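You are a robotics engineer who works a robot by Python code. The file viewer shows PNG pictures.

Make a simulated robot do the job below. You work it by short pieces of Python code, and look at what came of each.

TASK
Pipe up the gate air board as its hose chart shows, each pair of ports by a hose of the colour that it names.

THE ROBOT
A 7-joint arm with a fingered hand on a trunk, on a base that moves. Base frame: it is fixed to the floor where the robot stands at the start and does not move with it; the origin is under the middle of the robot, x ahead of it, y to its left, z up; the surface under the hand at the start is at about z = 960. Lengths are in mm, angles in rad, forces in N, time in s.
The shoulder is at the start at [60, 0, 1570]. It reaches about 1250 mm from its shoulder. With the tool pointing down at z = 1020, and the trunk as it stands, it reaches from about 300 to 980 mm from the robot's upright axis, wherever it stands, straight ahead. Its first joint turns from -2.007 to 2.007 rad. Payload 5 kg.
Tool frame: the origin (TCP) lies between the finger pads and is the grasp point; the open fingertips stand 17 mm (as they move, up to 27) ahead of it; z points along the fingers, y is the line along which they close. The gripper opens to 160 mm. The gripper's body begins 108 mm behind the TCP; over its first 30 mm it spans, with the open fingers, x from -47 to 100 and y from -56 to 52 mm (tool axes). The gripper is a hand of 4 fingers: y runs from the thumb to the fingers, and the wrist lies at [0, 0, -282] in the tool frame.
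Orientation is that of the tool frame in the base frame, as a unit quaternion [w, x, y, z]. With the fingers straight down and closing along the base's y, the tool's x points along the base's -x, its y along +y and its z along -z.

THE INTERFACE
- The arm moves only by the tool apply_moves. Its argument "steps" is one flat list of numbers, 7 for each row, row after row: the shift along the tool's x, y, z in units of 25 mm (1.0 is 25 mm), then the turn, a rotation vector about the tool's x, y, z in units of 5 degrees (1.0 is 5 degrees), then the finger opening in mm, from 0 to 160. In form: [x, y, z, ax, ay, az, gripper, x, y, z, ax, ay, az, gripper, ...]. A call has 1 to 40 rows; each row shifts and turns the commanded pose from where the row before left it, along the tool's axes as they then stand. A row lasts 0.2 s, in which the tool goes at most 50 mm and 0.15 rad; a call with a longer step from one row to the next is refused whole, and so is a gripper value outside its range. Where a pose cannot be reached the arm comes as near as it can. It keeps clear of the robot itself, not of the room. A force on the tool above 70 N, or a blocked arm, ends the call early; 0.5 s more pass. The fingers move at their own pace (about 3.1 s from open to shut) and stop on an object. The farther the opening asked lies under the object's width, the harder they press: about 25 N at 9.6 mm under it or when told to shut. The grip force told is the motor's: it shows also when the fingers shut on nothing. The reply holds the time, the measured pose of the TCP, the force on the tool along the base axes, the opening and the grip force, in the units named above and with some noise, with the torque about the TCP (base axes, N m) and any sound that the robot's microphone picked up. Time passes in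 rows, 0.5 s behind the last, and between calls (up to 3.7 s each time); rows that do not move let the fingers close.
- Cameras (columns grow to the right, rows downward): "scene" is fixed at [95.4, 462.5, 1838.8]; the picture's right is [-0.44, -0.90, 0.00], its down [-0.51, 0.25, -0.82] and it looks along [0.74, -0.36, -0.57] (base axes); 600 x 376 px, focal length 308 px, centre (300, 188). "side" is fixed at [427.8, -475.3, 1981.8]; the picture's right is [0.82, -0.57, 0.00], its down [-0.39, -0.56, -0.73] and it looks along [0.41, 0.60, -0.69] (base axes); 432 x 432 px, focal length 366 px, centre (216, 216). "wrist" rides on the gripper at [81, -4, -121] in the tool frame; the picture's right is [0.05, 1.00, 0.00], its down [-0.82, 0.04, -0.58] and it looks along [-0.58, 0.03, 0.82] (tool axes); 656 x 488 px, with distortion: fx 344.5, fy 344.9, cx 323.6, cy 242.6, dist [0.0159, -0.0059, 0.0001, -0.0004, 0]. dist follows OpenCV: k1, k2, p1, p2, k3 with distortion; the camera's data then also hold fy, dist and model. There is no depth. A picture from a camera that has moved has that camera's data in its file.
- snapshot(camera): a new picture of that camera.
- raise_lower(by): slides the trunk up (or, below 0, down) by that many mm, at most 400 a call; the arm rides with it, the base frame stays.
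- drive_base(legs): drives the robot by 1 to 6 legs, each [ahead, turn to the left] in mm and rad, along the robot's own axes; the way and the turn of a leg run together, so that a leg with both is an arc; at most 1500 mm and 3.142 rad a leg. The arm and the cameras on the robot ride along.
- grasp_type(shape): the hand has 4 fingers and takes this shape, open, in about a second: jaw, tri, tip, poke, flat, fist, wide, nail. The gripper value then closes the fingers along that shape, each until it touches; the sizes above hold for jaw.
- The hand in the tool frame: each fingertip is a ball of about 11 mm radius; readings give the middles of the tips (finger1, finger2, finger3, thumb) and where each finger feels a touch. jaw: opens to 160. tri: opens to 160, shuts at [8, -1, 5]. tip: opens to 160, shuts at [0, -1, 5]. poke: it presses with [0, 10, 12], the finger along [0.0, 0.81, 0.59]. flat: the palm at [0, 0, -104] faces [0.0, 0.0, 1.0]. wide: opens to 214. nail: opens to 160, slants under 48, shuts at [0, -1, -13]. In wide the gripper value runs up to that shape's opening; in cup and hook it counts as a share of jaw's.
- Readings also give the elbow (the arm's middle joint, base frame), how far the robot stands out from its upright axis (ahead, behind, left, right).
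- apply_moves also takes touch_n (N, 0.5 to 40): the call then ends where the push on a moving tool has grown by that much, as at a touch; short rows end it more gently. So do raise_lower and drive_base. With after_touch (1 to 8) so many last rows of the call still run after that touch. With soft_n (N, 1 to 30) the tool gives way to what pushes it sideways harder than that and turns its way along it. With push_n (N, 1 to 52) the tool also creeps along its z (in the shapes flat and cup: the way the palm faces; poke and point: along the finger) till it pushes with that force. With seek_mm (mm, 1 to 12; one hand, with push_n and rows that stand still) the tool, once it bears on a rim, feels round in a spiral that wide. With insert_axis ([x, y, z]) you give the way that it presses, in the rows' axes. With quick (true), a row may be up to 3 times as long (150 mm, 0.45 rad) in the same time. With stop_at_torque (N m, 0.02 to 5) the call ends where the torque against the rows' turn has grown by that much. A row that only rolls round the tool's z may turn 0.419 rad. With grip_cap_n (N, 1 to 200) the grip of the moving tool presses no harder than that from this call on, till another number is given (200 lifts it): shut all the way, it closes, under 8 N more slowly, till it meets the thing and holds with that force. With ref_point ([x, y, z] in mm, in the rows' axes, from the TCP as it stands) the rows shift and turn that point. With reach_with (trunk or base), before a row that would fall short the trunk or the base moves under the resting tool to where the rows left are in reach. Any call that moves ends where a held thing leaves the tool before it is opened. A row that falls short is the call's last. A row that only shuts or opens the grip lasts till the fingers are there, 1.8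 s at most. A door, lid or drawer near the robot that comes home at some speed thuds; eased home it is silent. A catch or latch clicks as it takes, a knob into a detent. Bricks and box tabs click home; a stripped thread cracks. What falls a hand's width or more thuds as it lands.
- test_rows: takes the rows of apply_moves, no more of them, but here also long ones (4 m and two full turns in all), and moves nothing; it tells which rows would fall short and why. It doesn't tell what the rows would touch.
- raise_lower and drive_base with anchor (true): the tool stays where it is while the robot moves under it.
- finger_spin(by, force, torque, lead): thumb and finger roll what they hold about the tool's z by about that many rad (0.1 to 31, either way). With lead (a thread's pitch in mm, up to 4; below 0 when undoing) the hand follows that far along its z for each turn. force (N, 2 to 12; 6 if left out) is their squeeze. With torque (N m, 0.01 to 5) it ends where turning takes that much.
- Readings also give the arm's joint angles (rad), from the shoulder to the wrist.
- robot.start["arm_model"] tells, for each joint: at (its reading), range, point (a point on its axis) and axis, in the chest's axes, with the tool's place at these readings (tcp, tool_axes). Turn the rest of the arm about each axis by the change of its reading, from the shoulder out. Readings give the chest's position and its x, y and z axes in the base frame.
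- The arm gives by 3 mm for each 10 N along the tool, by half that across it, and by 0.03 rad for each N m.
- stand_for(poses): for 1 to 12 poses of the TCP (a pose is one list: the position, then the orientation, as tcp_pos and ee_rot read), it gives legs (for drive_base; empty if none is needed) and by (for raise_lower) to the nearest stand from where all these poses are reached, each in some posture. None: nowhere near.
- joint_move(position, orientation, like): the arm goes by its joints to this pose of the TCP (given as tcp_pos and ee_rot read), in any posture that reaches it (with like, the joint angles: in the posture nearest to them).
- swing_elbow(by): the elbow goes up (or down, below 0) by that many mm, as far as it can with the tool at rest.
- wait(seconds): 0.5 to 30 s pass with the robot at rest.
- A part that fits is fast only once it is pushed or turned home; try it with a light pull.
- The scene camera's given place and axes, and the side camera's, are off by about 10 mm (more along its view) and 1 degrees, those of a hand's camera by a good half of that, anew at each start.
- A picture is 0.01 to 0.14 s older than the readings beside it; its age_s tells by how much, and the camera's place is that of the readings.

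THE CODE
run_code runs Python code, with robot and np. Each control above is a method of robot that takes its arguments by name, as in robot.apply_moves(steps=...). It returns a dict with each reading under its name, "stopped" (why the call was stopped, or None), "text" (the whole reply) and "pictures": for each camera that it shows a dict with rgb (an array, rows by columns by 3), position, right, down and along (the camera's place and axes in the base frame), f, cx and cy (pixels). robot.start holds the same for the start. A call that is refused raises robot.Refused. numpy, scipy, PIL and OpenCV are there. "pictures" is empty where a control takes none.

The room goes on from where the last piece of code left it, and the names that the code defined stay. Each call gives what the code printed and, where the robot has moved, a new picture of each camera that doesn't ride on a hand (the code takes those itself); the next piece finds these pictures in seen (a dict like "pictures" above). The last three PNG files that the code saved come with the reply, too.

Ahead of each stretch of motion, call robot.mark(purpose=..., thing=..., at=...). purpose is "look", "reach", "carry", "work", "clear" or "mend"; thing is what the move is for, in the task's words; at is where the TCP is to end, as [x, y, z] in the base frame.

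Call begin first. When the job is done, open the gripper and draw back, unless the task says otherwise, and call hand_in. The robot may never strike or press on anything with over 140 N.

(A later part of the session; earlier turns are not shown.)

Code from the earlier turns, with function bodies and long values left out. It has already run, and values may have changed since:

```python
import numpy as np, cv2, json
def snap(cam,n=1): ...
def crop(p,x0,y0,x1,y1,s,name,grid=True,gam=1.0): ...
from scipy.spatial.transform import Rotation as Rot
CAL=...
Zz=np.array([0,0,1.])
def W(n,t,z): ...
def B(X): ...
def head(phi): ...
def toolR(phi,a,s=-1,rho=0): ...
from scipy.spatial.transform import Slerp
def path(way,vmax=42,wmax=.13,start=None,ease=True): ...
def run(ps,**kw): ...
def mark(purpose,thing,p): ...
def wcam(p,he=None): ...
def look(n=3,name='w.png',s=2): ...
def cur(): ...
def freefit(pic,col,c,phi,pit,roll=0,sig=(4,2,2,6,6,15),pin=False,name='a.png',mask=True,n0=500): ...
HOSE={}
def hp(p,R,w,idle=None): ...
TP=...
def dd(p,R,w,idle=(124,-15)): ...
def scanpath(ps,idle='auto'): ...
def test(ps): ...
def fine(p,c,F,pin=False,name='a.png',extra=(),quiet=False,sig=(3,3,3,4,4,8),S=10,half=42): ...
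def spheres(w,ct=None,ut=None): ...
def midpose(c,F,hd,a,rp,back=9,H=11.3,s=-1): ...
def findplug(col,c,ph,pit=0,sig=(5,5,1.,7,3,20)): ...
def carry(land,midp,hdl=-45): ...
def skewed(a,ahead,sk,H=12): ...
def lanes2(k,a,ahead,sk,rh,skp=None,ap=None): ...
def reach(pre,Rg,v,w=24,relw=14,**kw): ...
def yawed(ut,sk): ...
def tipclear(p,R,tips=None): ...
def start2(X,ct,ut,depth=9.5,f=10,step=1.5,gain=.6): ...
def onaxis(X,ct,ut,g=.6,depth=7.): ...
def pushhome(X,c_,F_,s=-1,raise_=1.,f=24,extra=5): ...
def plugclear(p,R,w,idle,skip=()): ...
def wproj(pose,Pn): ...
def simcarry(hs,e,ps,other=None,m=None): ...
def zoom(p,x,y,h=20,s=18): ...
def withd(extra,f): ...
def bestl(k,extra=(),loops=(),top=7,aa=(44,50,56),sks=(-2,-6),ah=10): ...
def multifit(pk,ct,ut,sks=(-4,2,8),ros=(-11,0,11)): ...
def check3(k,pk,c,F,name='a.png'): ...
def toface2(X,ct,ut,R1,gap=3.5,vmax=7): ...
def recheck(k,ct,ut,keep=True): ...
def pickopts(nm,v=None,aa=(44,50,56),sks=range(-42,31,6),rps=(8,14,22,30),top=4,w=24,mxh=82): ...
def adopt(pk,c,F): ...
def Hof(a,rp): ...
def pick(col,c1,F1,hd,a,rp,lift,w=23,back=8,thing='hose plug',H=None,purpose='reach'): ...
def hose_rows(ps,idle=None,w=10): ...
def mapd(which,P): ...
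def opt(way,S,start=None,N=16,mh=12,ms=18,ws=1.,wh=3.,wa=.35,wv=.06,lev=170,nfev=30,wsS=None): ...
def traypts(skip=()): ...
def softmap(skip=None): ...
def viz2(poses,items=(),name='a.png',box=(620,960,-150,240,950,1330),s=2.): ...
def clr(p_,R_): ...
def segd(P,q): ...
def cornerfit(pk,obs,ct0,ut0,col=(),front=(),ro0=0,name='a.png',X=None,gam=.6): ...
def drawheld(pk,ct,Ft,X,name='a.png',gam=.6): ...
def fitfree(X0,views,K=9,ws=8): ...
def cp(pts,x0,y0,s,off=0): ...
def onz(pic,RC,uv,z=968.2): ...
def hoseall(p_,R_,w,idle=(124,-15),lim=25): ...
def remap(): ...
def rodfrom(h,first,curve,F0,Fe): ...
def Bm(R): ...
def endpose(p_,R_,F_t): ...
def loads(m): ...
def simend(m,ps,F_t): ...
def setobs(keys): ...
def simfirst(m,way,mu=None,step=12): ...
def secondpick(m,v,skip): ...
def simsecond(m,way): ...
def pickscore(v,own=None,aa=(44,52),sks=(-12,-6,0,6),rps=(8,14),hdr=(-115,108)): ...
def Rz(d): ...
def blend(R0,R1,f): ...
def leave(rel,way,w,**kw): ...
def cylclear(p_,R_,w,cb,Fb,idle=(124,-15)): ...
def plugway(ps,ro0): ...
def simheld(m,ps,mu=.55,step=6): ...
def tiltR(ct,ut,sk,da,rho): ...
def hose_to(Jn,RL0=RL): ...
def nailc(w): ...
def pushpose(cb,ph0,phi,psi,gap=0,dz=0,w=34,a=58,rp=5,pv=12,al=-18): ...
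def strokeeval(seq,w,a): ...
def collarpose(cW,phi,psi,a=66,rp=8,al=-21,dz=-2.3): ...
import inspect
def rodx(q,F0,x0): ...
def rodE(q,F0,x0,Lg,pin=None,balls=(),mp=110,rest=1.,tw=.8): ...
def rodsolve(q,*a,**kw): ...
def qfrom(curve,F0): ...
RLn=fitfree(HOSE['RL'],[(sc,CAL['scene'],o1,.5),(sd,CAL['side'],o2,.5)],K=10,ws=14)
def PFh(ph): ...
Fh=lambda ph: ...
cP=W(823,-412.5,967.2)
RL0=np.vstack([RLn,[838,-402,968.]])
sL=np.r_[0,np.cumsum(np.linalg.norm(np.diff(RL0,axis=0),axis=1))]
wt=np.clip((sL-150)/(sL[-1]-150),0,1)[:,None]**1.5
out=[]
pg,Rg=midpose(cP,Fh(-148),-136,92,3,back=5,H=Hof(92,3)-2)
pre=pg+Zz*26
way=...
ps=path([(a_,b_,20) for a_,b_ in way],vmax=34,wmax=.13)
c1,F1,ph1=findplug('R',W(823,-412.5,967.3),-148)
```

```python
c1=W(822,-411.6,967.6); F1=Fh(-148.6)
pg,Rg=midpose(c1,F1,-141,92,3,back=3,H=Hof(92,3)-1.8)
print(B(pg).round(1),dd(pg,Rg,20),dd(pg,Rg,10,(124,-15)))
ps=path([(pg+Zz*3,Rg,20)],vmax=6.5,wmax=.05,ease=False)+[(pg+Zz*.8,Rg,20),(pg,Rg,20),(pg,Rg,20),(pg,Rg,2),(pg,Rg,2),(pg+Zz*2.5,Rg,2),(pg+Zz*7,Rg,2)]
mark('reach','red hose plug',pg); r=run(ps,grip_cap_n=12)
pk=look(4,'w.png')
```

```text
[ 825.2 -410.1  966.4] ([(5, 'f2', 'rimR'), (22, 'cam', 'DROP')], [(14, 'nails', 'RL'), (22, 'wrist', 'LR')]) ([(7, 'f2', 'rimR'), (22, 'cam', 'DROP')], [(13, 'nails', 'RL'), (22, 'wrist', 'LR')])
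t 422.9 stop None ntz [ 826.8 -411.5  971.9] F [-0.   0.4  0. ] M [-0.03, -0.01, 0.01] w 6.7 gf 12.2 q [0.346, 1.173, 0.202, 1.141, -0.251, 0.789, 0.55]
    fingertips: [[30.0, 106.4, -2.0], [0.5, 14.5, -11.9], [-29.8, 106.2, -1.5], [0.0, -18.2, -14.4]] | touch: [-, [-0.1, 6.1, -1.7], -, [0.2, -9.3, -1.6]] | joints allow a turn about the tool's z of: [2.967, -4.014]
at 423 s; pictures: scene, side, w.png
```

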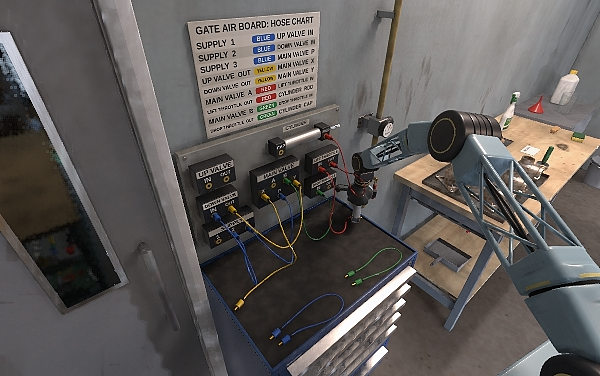

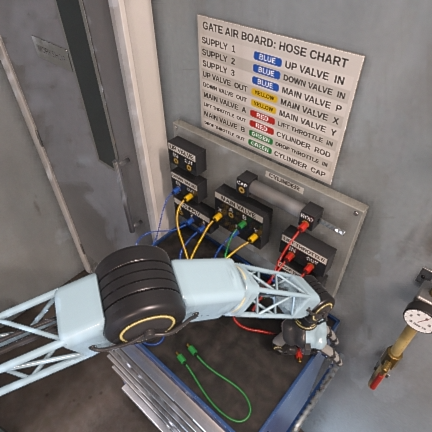

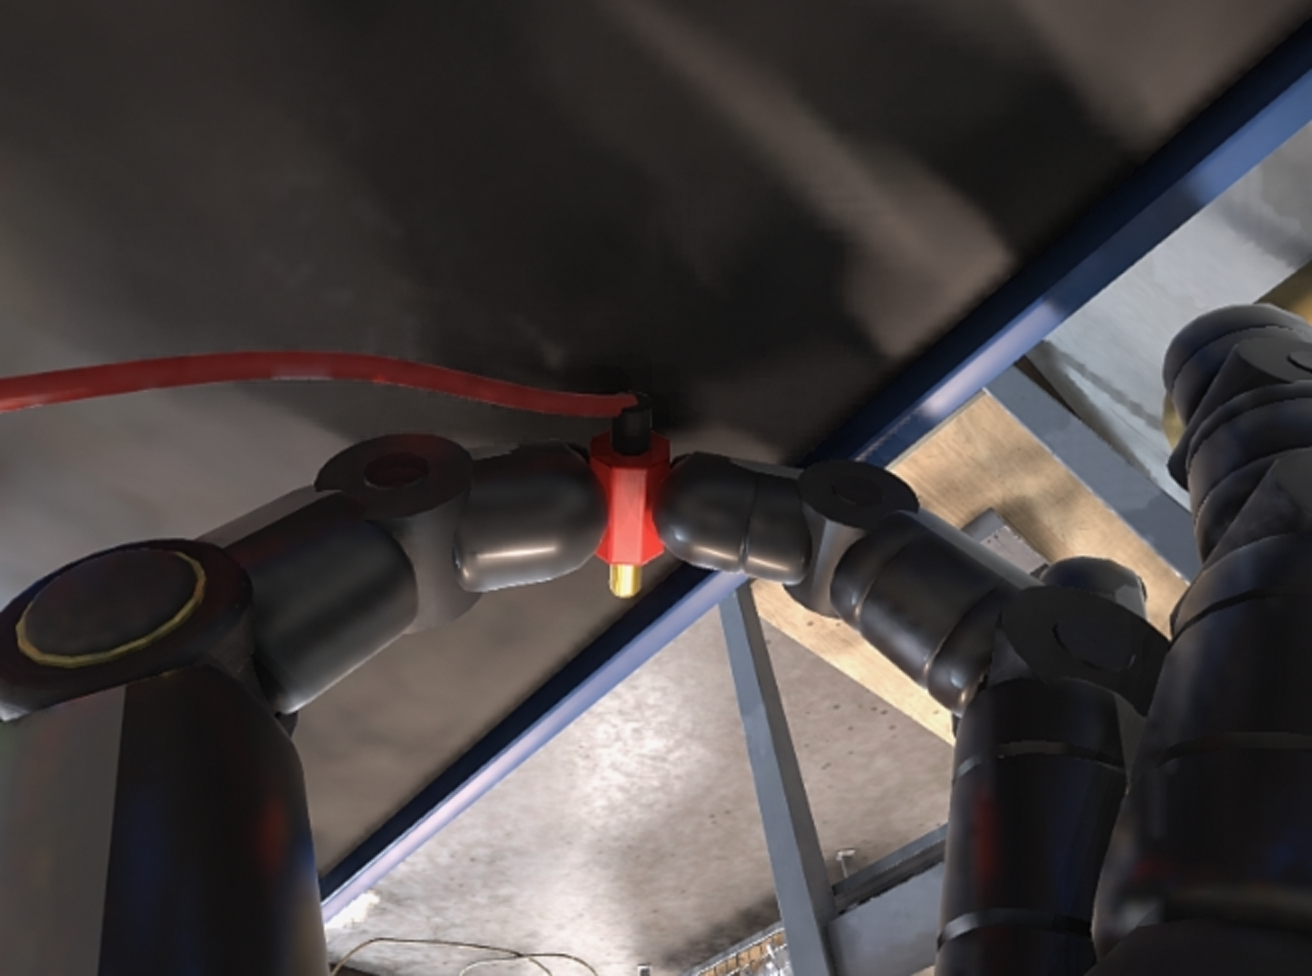

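```python
p,R=cur(); ct0=np.array([-3.,-1.5,-0.6]); print(B(p+R@ct0).round(1))
def hp_(cn,hd,a,rp): R_=toolR(hd,a,-1,rp); return W(*cn)-R_@ct0,R_
way=[hp_((812,-406,982),-122,93,7)+(2,),hp_((790,-402,981),-88,92,10)+(2,),hp_((774,-402,972),-62,91,10)+(2,)]
ps=path(way,vmax=14,wmax=.14)
print(scanpath(ps)); 
for p_,R_,_ in ps: print(B(p_).round(),dd(p_,R_,8,(106,-2)))
test(ps)
```

```text
[ 821.9 -411.1  973.8]
[(14, 'th', 'rimR', 11), (16, 'nails', 'RL', 0), (23, 'wrist', 'LR', 0), (29, 'cam', 'DROP', 0), (32, 'cam', 'plugTI', 1), (37, 'f3', 'tray', 11)]
[ 823. -409.  975.] ([(12, 'f1', 'rimR'), (19, 'f1', 'tray')], [(16, 'nails', 'RL'), (23, 'wrist', 'LR')])
[ 820. -407.  978.] ([(11, 'f1', 'rimR'), (20, 'f1', 'tray')], [(18, 'nails', 'RL'), (24, 'wrist', 'LR')])
[ 816. -405.  980.] ([(16, 'f1', 'rimR'), (25, 'f1', 'tray')], [(20, 'nails', 'RL'), (26, 'wrist', 'LR')])
[ 811. -403.  981.] ([(22, 'f1', 'rimR'), (28, 'f1', 'tray')], [(22, 'nails', 'RL'), (29, 'wrist', 'LR')])
[ 806. -402.  981.] ([(21, 'f3', 'rimR'), (29, 'f3', 'tray')], [(25, 'nails', 'RL'), (32, 'wrist', 'LR')])
[ 801. -401.  981.] ([(18, 'f3', 'rimR'), (27, 'f3', 'tray')], [(26, 'f2', 'RL'), (34, 'wrist', 'LR')])
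[ 796. -400.  981.] ([(19, 'f3', 'rimR'), (28, 'f3', 'tray')], [(26, 'f2', 'RL'), (37, 'wrist', 'LR')])
[ 790. -399.  980.] ([(23, 'f3', 'rimR'), (28, 'f3', 'tray')], [(25, 'f2', 'RL'), (41, 'wrist', 'LR')])
[ 785. -399.  978.] ([(25, 'th', 'rimR'), (26, 'f3', 'tray')], [(21, 'f2', 'RL'), (45, 'wrist', 'LR')])
[ 780. -399.  975.] ([(19, 'th', 'rimR'), (24, 'f3', 'tray')], [(19, 'f2', 'RL'), (49, 'wrist', 'LR')])
[ 776. -399.  973.] ([(15, 'th', 'rimR'), (22, 'f3', 'tray')], [(18, 'f2', 'RL'), (53, 'wrist', 'LR')])
[ 774. -399.  972.] ([(13, 'th', 'rimR'), (21, 'f3', 'tray')], [(15, 'f1', 'RL'), (54, 'wrist', 'LR')])
12 rows [(14, 'th', 'rimR', 11), (16, 'nails', 'RL', 0), (23, 'wrist', 'LR', 0), (29, 'cam', 'DROP', 0), (32, 'cam', 'plugTI', 1), (37, 'f3', 'tray', 11)] 
  every row is in reach
fingertips at the last pose, as now bent (base frame): [[905.0, -112.0, 993.0], [856.0, -196.0, 986.0], [945.0, -157.0, 991.0], [832.0, -218.0, 983.0]]
at 423 s; pictures: scene, side
```

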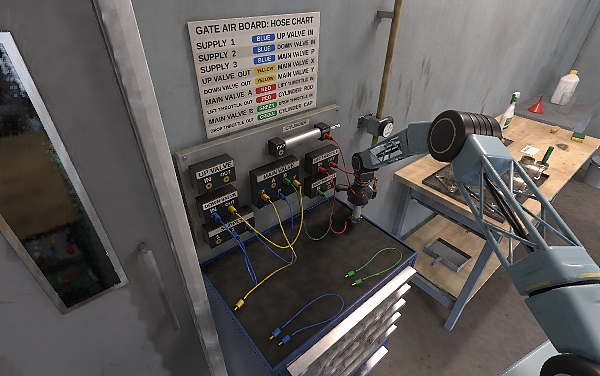

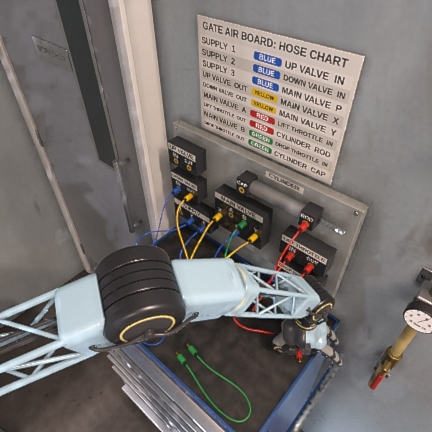

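```python
mark('carry','red hose plug (lay it pointing right, to grip it for the port)',ps[-1][0]); r=run(ps,grip_cap_n=12)
pk=look(4,'w.png'); sc=snap('scene',6); sd=snap('side',6)
crop(sc,250,150,430,300,6,'sc.png'); crop(sd,190,230,360,400,6,'sd.png')
```

```text
t 425.8 stop None ntz [ 774.3 -399.2  971.3] F [ 0.8  0.1 -0.1] M [0.01, 0.02, 0.0] w 6.7 gf 11.6 q [0.661, 1.175, 0.599, 1.358, -0.595, 0.714, -0.684]
    fingertips: [[30.1, 94.7, 5.2], [0.5, 14.5, -11.9], [-29.8, 93.3, 4.2], [0.0, -18.2, -14.4]] | touch: [-, [0.0, 6.5, -2.3], -, [0.0, -9.1, -1.1]] | joints allow a turn about the tool's z of: [4.712, -2.618]
at 426 s; pictures: scene, side, w.png, sc.png, sd.png
```

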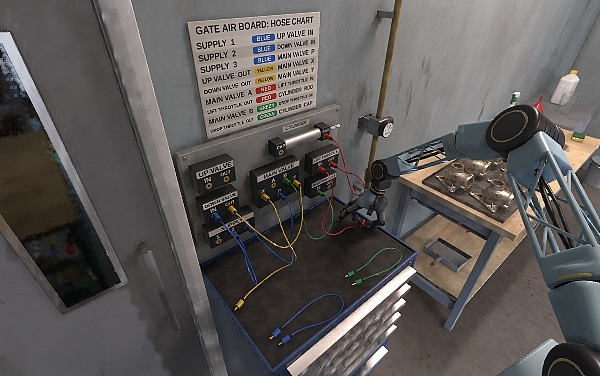

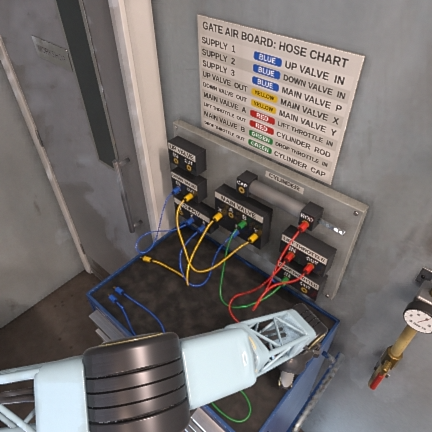

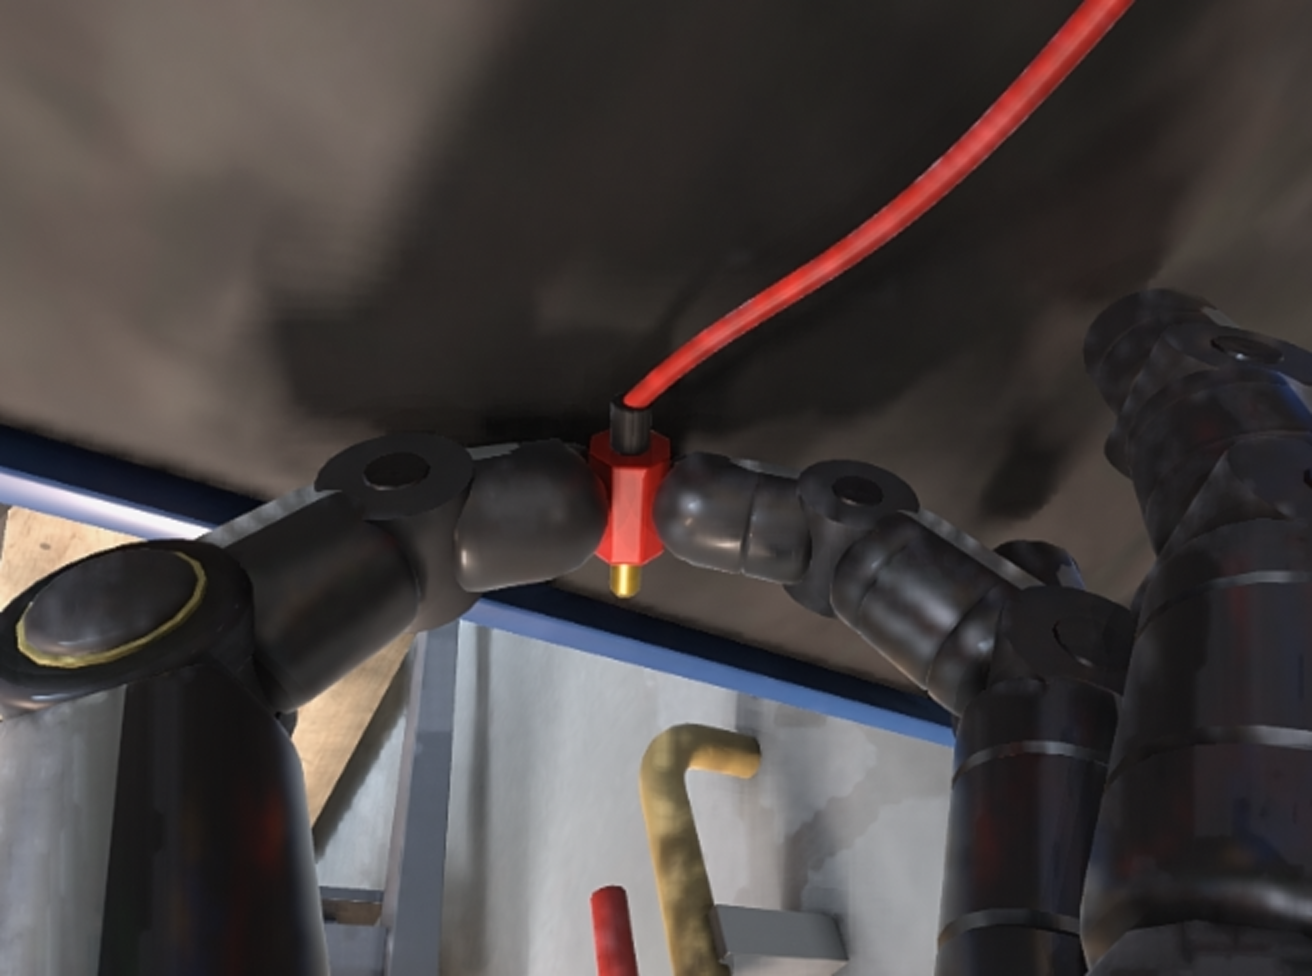

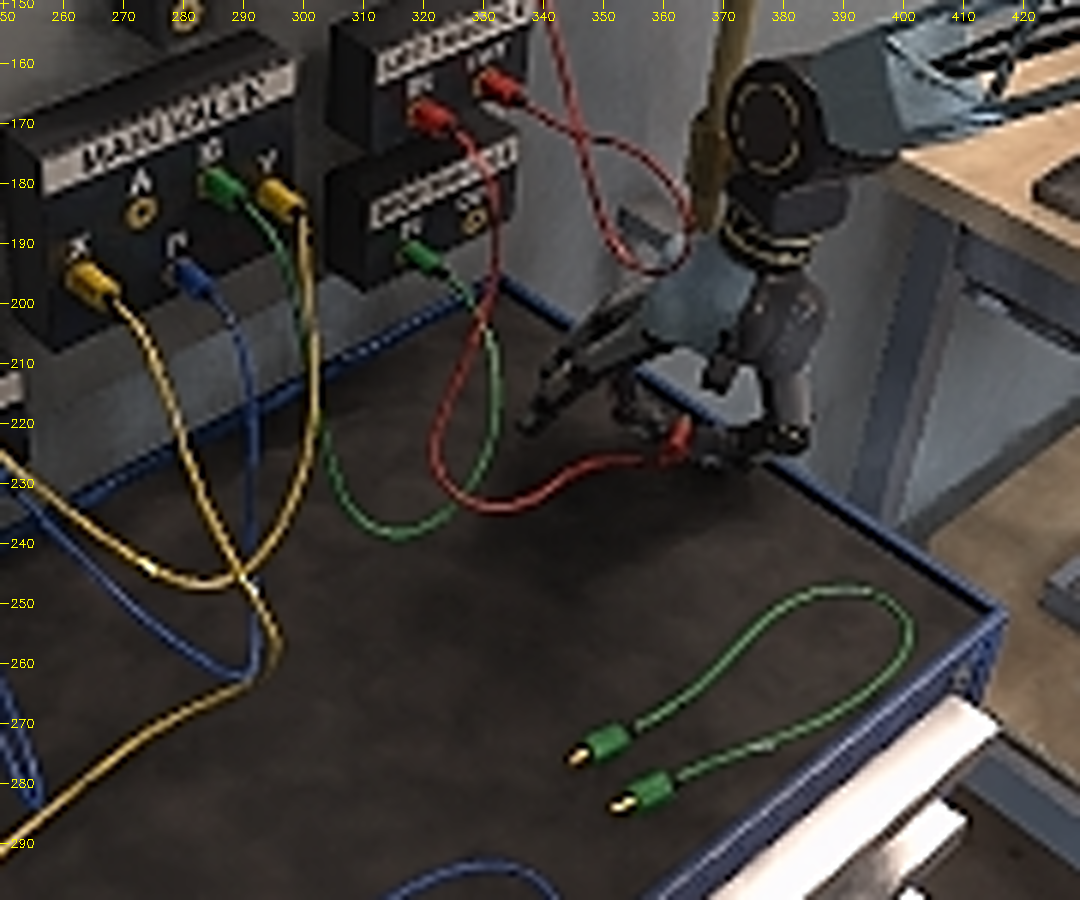

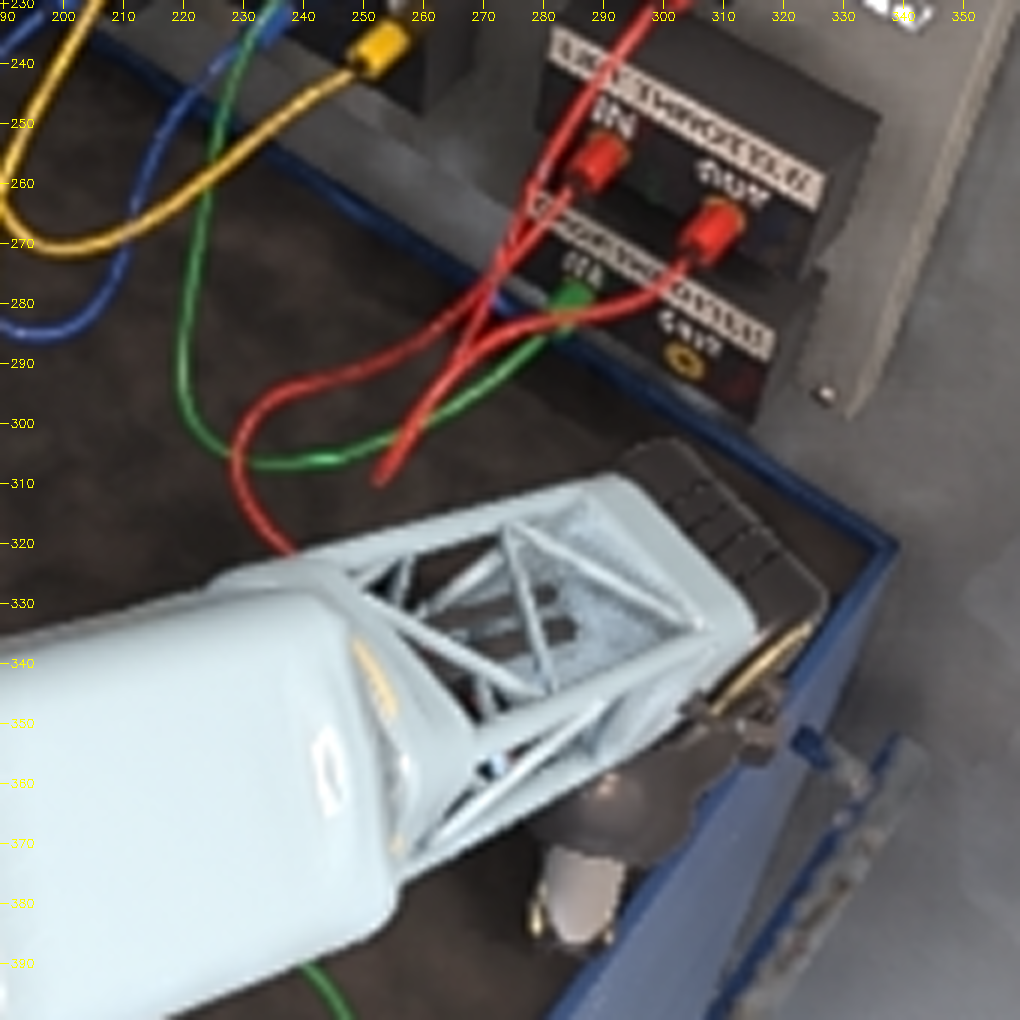

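```python
o1=cp([(455,125),(478,148),(492,185),(497,240),(492,300),(472,350),(448,400),(433,445),(440,480),(465,502),(500,508),(535,497),(570,475),(600,463),(640,459)],250,150,6,0)
o2=cp([(565,200),(520,260),(470,305),(410,352),(340,378),(280,392),(248,420),(238,465),(252,510),(290,550)],190,230,6,0)
o3=cp([(632,400),(680,360),(750,315),(830,267),(900,212),(980,140),(1050,68),(1110,5)],0,0,2,0)
X0=(RL0+wt*np.array([765-838,-385+402,4]))
RLn=fitfree(X0,[(sc,CAL['scene'],o1,.5),(sd,CAL['side'],o2,.5),(pk,wcam(pk),o3,1.5)],K=10,ws=14)
print(RLn[::4].round(),RLn[-1].round(), np.linalg.norm(np.diff(RLn,axis=0),axis=1).sum())
HOSE['RL']=RLn
for cn in [(774,-402),(765,-400),(755,-398)]:
 for hd in (-62,-68,-75):
  for a in (52,55):
    rp=12; c=W(*cn,967.5)
    pg,Rg=midpose(c,Fh(hd),hd,a,rp,back=8,H=Hof(a,rp)); P,r_,nm=hp(pg,Rg,20,(124,-15)); hard,_=dd(pg,Rg,20)
    o={k:(lambda d:(round(float(d.min())),str(nm[d.argmin()])))((np.linalg.norm(P[:,None]-(L if k!='RL' else L[:-6])[None],axis=2)-r_[:,None]).min(1)-2) for k,L in HOSE.items() if k in('RL','LR','BT')}
    print(cn,hd,a,hard[0],o)
```

```text
res 0.42
[[ 895. -283. 1213.]
 [ 880. -287. 1215.]
 [ 858. -282. 1196.]
 [ 836. -269. 1165.]
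 [ 823. -252. 1133.]
 [ 817. -229. 1104.]
 [ 809. -202. 1078.]
 [ 795. -187. 1057.]
 [ 777. -192. 1042.]
 [ 765. -212. 1032.]
 [ 762. -244. 1024.]
 [ 770. -280. 1014.]
 [ 777. -313. 1003.]
 [ 777. -339.  991.]
 [ 772. -362.  979.]] [ 767. -382.  972.] 466.9215553061877
(774, -402) -62 52 (15, 'th', 'rimR') {'LR': (18, 'wrist'), 'BT': (61, 'body'), 'RL': (7, 'f1')}
(774, -402) -62 55 (15, 'th', 'rimR') {'LR': (10, 'wrist'), 'BT': (64, 'body'), 'RL': (11, 'f1')}
(774, -402) -68 52 (16, 'f1', 'tray') {'LR': (12, 'wrist'), 'BT': (51, 'body'), 'RL': (11, 'f1')}
(774, -402) -68 55 (18, 'f1', 'tray') {'LR': (2, 'wrist'), 'BT': (53, 'body'), 'RL': (15, 'f1')}
(774, -402) -75 52 (16, 'f1', 'tray') {'LR': (7, 'wrist'), 'BT': (40, 'body'), 'RL': (16, 'f1')}
(774, -402) -75 55 (18, 'f1', 'tray') {'LR': (-4, 'wrist'), 'BT': (43, 'body'), 'RL': (20, 'f1')}
(765, -400) -62 52 (16, 'f1', 'tray') {'LR': (27, 'wrist'), 'BT': (67, 'body'), 'RL': (3, 'f1')}
(765, -400) -62 55 (17, 'th', 'rimR') {'LR': (18, 'wrist'), 'BT': (68, 'f1'), 'RL': (7, 'f1')}
(765, -400) -68 52 (16, 'f1', 'tray') {'LR': (20, 'wrist'), 'BT': (56, 'body'), 'RL': (7, 'f1')}
(765, -400) -68 55 (18, 'f1', 'tray') {'LR': (10, 'wrist'), 'BT': (59, 'body'), 'RL': (11, 'f1')}
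(765, -400) -75 52 (16, 'f1', 'tray') {'LR': (14, 'wrist'), 'BT': (45, 'body'), 'RL': (12, 'f1')}
(765, -400) -75 55 (18, 'f1', 'tray') {'LR': (3, 'wrist'), 'BT': (48, 'body'), 'RL': (16, 'f1')}
(755, -398) -62 52 (16, 'f1', 'tray') {'LR': (36, 'wrist'), 'BT': (71, 'f1'), 'RL': (-1, 'f1')}
(755, -398) -62 55 (18, 'f1', 'tray') {'LR': (28, 'wrist'), 'BT': (70, 'f1'), 'RL': (2, 'f1')}
(755, -398) -68 52 (16, 'f1', 'tray') {'LR': (28, 'wrist'), 'BT': (63, 'body'), 'RL': (3, 'f1')}
(755, -398) -68 55 (18, 'f1', 'tray') {'LR': (20, 'wrist'), 'BT': (65, 'body'), 'RL': (7, 'f1')}
(755, -398) -75 52 (16, 'f1', 'tray') {'LR': (21, 'wrist'), 'BT': (51, 'body'), 'RL': (8, 'f1')}
(755, -398) -75 55 (18, 'f1', 'tray') {'LR': (11, 'wrist'), 'BT': (54, 'body'), 'RL': (12, 'f1')}
at 426 s; pictures: none, as the robot has not moved
```

```python
p,R=cur(); c_,F_=multifit(pk,ct0,np.array([-1.,0,0])) if False else (None,None)
print(B(p+R@ct0).round(1))
pd0,Rd0=hp_((773,-402,967.2),-66,91,10)
ps=[(pd0*.5+p*.5,blend(R,Rd0,.5) if False else Slerp([0,1],Rot.from_matrix([R,Rd0]))(.6).as_matrix(),2),(pd0,Rd0,2),(pd0,Rd0,2),(pd0,Rd0,18)]
c=W(773,-402,967.5)
for f in np.r_[.08,np.linspace(.22,.92,6),1]:
    a=91+(52-91)*f; rp=10+2*f; q,Rq=midpose(c,Fh(-66),-66,a,rp,back=3+4*f,H=Hof(a,rp)+3*min(1,f*3)-1*(f<.1)); ps.append((q,Rq,18+2*f))
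for p_,R_,w_ in ps:
    P,r_,nm=hp(p_,R_,18,(124,-15)); print(B(p_).round(1),(P[nm=='nails'][:,2]-1).min().round(1),dd(p_,R_,18))
test(ps)
```

```text
[ 774.3 -405.1  972.8]
[ 773.7 -400.2  969.7] 965.8 ([(10, 'th', 'rimR'), (35, 'f3', 'tray')], [(12, 'nails', 'RL'), (55, 'wrist', 'LR')])
[ 773.2 -398.6  966.9] 963.0 ([(9, 'th', 'rimR'), (32, 'f3', 'tray')], [(12, 'nails', 'RL'), (51, 'wrist', 'LR')])
[ 773.2 -398.6  966.9] 963.0 ([(9, 'th', 'rimR'), (32, 'f3', 'tray')], [(12, 'nails', 'RL'), (51, 'wrist', 'LR')])
[ 773.2 -398.6  966.9] 963.0 ([(9, 'th', 'rimR'), (32, 'f3', 'tray')], [(12, 'nails', 'RL'), (51, 'wrist', 'LR')])
[ 774.  -398.4  967.7] 963.5 ([(11, 'th', 'rimR'), (32, 'f1', 'tray')], [(12, 'nails', 'RL'), (38, 'wrist', 'LR')])
[ 774.3 -399.   969.9] 965.0 ([(14, 'th', 'rimR'), (32, 'f1', 'tray')], [(13, 'nails', 'RL'), (17, 'wrist', 'LR')])
[ 774.6 -399.5  970.9] 965.3 ([(15, 'th', 'rimR'), (31, 'f1', 'tray')], [(-2, 'wrist', 'LR'), (13, 'nails', 'RL')])
[ 774.8 -400.1  971. ] 964.6 ([(16, 'th', 'rimR'), (28, 'f1', 'tray')], [(-14, 'wrist', 'LR'), (14, 'f2', 'RL')])
[ 775.  -400.6  971. ] 964.0 ([(17, 'th', 'rimR'), (26, 'f1', 'tray')], [(-18, 'wrist', 'LR'), (13, 'f2', 'RL')])
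[ 775.2 -401.1  971. ] 963.3 ([(18, 'th', 'rimR'), (23, 'f1', 'tray')], [(-12, 'wrist', 'LR'), (12, 'f2', 'RL')])
[ 775.3 -401.5  971. ] 962.7 ([(19, 'th', 'rimR'), (21, 'f1', 'tray')], [(3, 'wrist', 'LR'), (12, 'f2', 'RL')])
[ 775.3 -401.7  971. ] 962.4 ([(19, 'f1', 'tray'), (19, 'th', 'rimR')], [(11, 'f2', 'RL'), (13, 'wrist', 'LR')])
12 rows [(-18, 'wrist', 'LR', 8), (9, 'nails', 'RL', 0), (9, 'th', 'rimR', 3), (19, 'f1', 'tray', 11)] 
  every row is in reach
fingertips at the last pose, as now bent (base frame): [[912.0, -127.0, 969.0], [853.0, -191.0, 983.0], [934.0, -170.0, 1005.0], [827.0, -209.0, 978.0]]
at 426 s; pictures: scene, side
```

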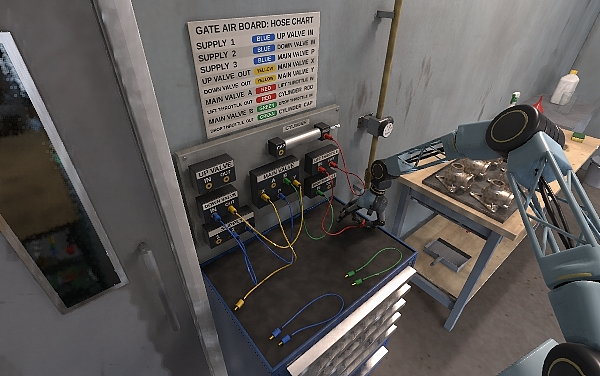

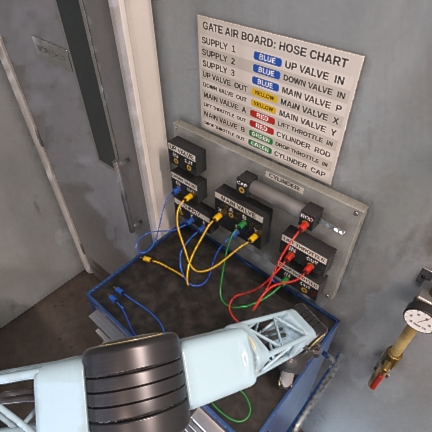

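```python
ps=ps[:4]
for f in np.r_[.08,np.linspace(.22,.92,6),1]:
    a=91+(52-91)*f; bu=np.sin(np.pi*f**1.25); rp=10+2*f+7*bu; q,Rq=midpose(c,Fh(-66),-66,a,rp,back=3+4*f,H=Hof(a,rp)+3*min(1,f*3)-1*(f<.1)+1.2*bu); ps.append((q,Rq,18+2*f))
for p_,R_,w_ in ps:
    P,r_,nm=hp(p_,R_,18,(124,-15)); print(B(p_).round(1),(P[nm=='nails'][:,2]-1).min().round(1),dd(p_,R_,18))
if test(ps):
    mark('carry','red hose plug (lay it pointing right)',pd0); r=run(ps[:4],grip_cap_n=12)
    if not r['stopped']:
        mark('reach','red hose plug',ps[-1][0]); r=run(ps[4:])
    pk=look(4,'w.png')
```

```text
[ 773.7 -400.2  969.7] 965.8 ([(10, 'th', 'rimR'), (35, 'f3', 'tray')], [(12, 'nails', 'RL'), (55, 'wrist', 'LR')])
[ 773.2 -398.6  966.9] 963.0 ([(9, 'th', 'rimR'), (32, 'f3', 'tray')], [(12, 'nails', 'RL'), (51, 'wrist', 'LR')])
[ 773.2 -398.6  966.9] 963.0 ([(9, 'th', 'rimR'), (32, 'f3', 'tray')], [(12, 'nails', 'RL'), (51, 'wrist', 'LR')])
[ 773.2 -398.6  966.9] 963.0 ([(9, 'th', 'rimR'), (32, 'f3', 'tray')], [(12, 'nails', 'RL'), (51, 'wrist', 'LR')])
[ 774.2 -398.3  967.9] 963.5 ([(11, 'th', 'rimR'), (34, 'f1', 'tray')], [(12, 'nails', 'RL'), (40, 'wrist', 'LR')])
[ 774.9 -398.7  970.6] 965.1 ([(12, 'th', 'rimR'), (39, 'f1', 'tray')], [(13, 'nails', 'RL'), (26, 'wrist', 'LR')])
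[ 775.6 -399.1  972.2] 965.4 ([(13, 'th', 'rimR'), (43, 'f1', 'tray')], [(14, 'nails', 'RL'), (17, 'wrist', 'LR')])
[ 776.1 -399.5  972.5] 964.8 ([(14, 'th', 'rimR'), (44, 'f1', 'tray')], [(13, 'wrist', 'LR'), (15, 'nails', 'RL')])
[ 776.2 -400.   972.5] 964.1 ([(15, 'th', 'rimR'), (41, 'f1', 'tray')], [(9, 'wrist', 'LR'), (14, 'th', 'RL')])
[ 776.1 -400.7  972.1] 963.4 ([(16, 'th', 'rimR'), (35, 'f1', 'tray')], [(6, 'wrist', 'LR'), (14, 'f2', 'RL')])
[ 775.6 -401.3  971.4] 962.7 ([(18, 'th', 'rimR'), (26, 'f1', 'tray')], [(8, 'wrist', 'LR'), (12, 'f2', 'RL')])
[ 775.3 -401.7  971. ] 962.4 ([(19, 'f1', 'tray'), (19, 'th', 'rimR')], [(11, 'f2', 'RL'), (13, 'wrist', 'LR')])
12 rows [(6, 'wrist', 'LR', 9), (9, 'nails', 'RL', 0), (9, 'th', 'rimR', 3), (19, 'f1', 'tray', 11)] 
  every row is in reach
fingertips at the last pose, as now bent (base frame): [[912.0, -127.0, 969.0], [853.0, -191.0, 983.0], [934.0, -169.0, 1005.0], [827.0, -209.0, 978.0]]
t 427.9 stop None ntz [ 773.3 -396.2  966.4] F [ 0.4 -0.2  0.1] M [0.01, 0.04, -0.06] w 18.2 gf 0.2 q [0.644, 1.162, 0.567, 1.382, -0.59, 0.672, -0.613]
    mean force: [0.42, -0.07, 0.75] | fingertips: [[29.7, 122.1, -12.8], [0.3, 20.3, -11.1], [-29.9, 122.9, -13.1], [0.9, -21.5, -14.5]] | joints allow a turn about the tool's z of: [4.538, -2.618]
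t 430.4 stop None ntz [ 775.4 -402.3  971.7] F [0.8 0.3 0.1] M [0.04, 0.02, 0.01] w 18.2 gf 0.0 q [-0.293, 1.129, -0.592, 1.756, -0.276, -0.194, -0.141]
    fingertips: [[30.0, 123.8, -15.4], [0.3, 20.3, -11.1], [-29.9, 122.9, -13.1], [0.9, -21.5, -14.5]] | joints allow a turn about the tool's z of: [5.76, -3.665]
at 430 s; pictures: scene, side, w.png
```

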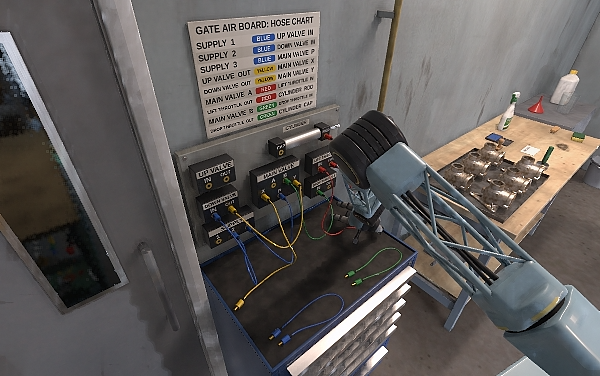

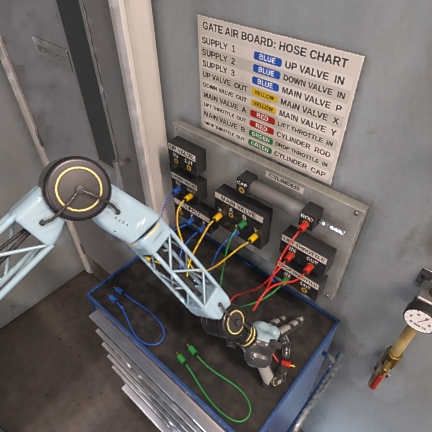

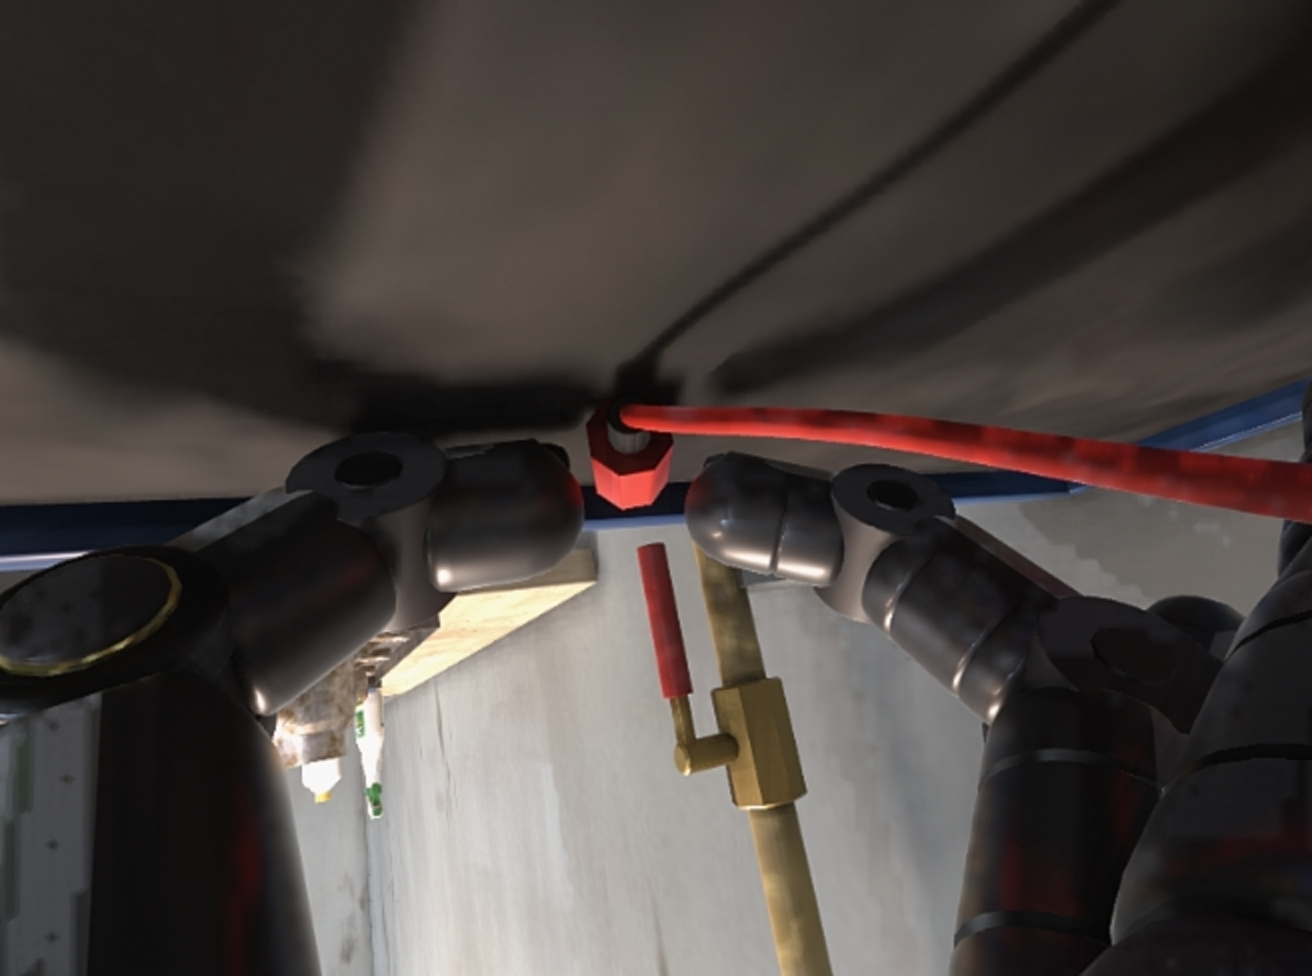

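```python
c0_,F0_=freefit(pk,'R',W(773,-402,967.6),-66,0,sig=(4,4,.6,7,2,10),name='b.png')
c1,F1,ph1=findplug('R',W(773,-402,967.6),-66,sig=(4,4,.6,7,2,10)); print(B(c1).round(1),ph1)
```

```text
plug [ 774.5 -401.8  966.6] phi,pitch,roll [-65.6   2.4   0.5] score 0.68 n 163 med 0.31 sd [0.2 0.2 0.1 0.1 0.1 0.4]
plug [ 774.4 -401.8  966.6] phi,pitch,roll [-65.6   2.4   0.6] score 0.68 n 162 med 0.32 sd [0.2 0.2 0.1 0.1 0.1 0.4]
fine plug [ 774.6 -401.9  966.1] phi,pitch,roll [-65.4   0.3  -0.5] n 159 med 0.13 sd [0.2 0.2 0.1 0.1 0.1 0.3]
[ 774.6 -401.9  966.1] -65.38295155112107
at 430 s; pictures: b.png, w.png, a.png
```

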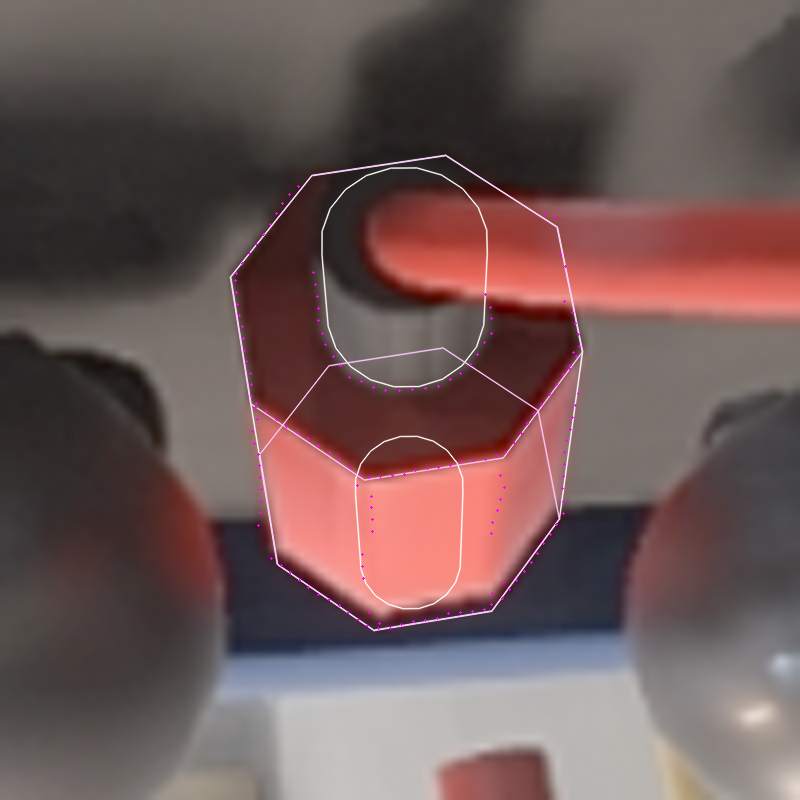

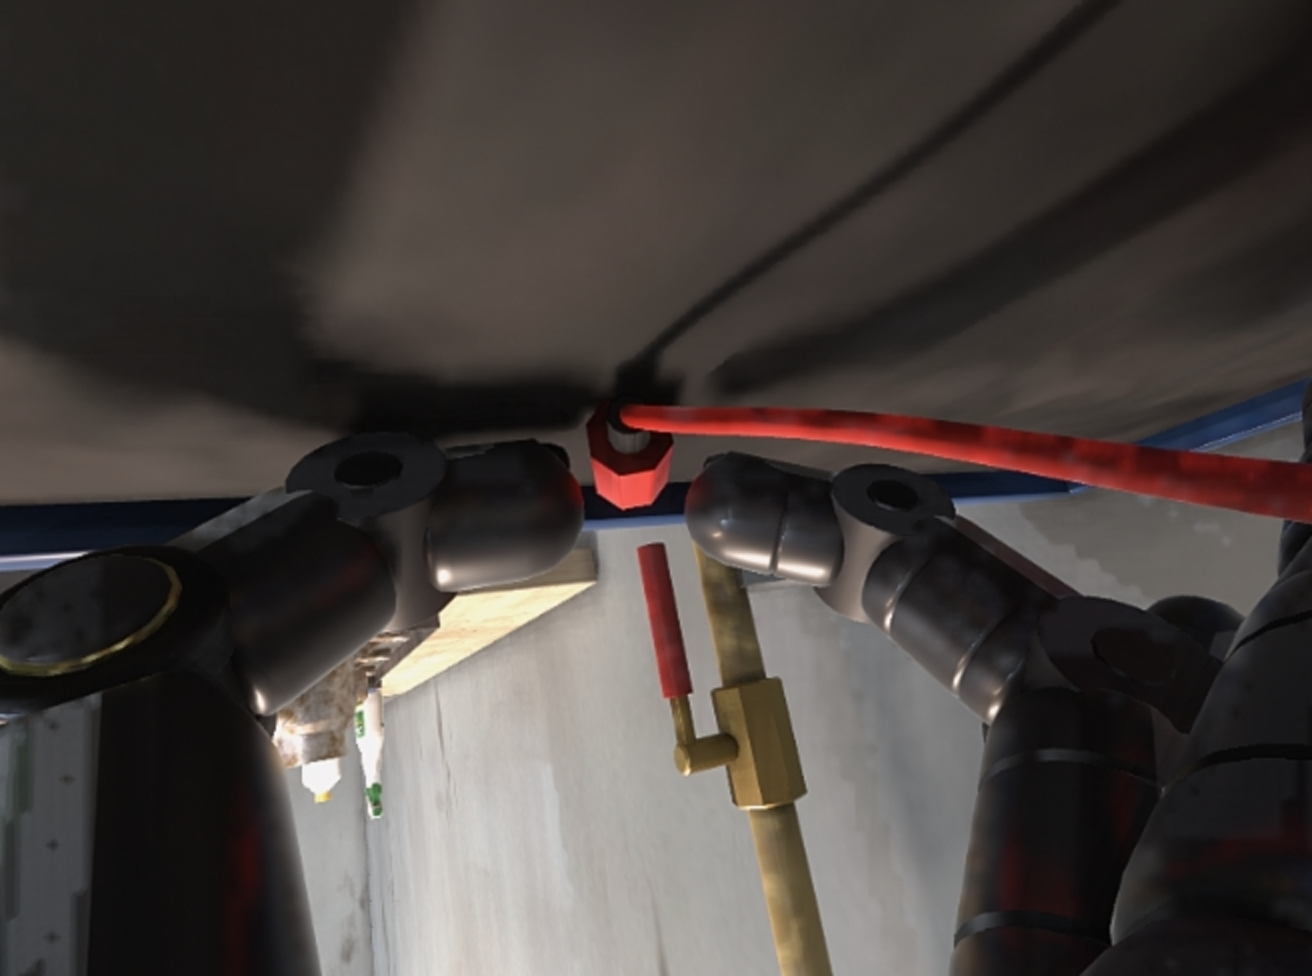

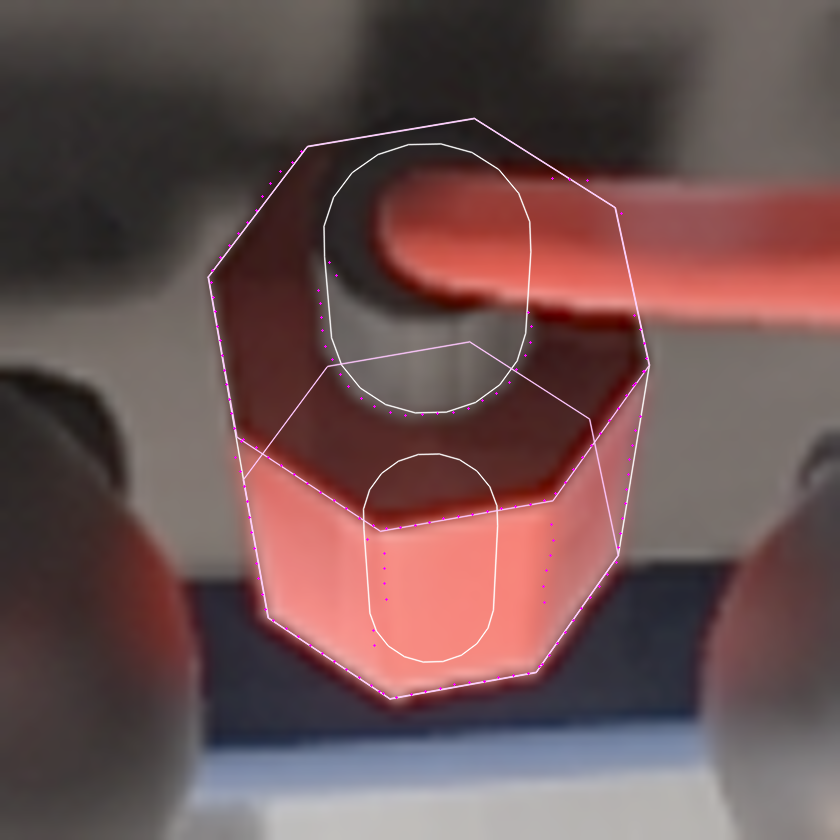

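```python
RLs=HOSE.pop('RL')
for a_ in (52,56,60): lanes2('A',a_,10,-5,range(-25,1,5))
HOSE['RL']=RLs
ct,ut=pick('R',c1,F1,-65.5,52,10,Zz*12+head(115)*3,w=19,back=8,thing='red hose plug')
```

```text
A a 52 ah 10 sk -5 None -25:7/7/8 -20:11/8/10 -15:14/8/10 -10:11/8/7 -5:7/7/4(th-plugB) 0:4/4/1(th-plugB)
A a 56 ah 10 sk -5 None -25:7/7/9 -20:11/7/11 -15:14/7/11 -10:11/7/8 -5:8/7/4(th-plugB) 0:4/4/1(th-plugB)
A a 60 ah 10 sk -5 None -25:8/8/9 -20:12/6/12 -15:14/6/11 -10:11/5/8 -5:8/6/5 0:4/4/1(th-plugB)
[(-11, 'f1', 'tray', 4), (6, 'f1', 'RL', 4), (7, 'wrist', 'LR', 7), (18, 'th', 'rimR', 2)]
t 432.9 stop None ntz [ 775.8 -397.7  978.5] F [-0.8 -0.5 -0.2] M [-0.03, -0.05, -0.01] w 8.3 gf 7.4 q [-0.326, 1.129, -0.618, 1.763, -0.272, -0.178, -0.155]
    fingertips: [[30.6, 99.2, 3.3], [-0.8, 14.5, -12.4], [-30.1, 106.1, -0.4], [-0.4, -17.8, -13.1]] | touch: [-, [2.5, 6.9, -2.7], -, [2.1, -9.0, -3.1]] | joints allow a turn about the tool's z of: [5.934, -3.84]
(119, 0.2, 2, -11, array([-0.5, -1. ,  1.1]), np.float64(59.4), np.float64(-2.2))
(106, 0.21, 2, 0, array([-0.8, -1. ,  2.1]), np.float64(58.1), np.float64(-1.6))
(107, 0.23, -4, 0, array([-1. , -1.4,  2.5]), np.float64(57.8), np.float64(-4.3))
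(110, 0.39, -4, 11, array([-0.2, -2.4,  1. ]), np.float64(58.7), np.float64(-7.4))
fine plug [ 773.7 -399.3  977.5] phi,pitch,roll [-68.8   7.5   5.8] n 117 med 0.18 sd [0.2 0.2 0.1 0.2 0.1 0.3]
a 59.4 skew -2.1 ahead 6.8 below 12.0
at 433 s; pictures: scene, side, w.png, a.png
```

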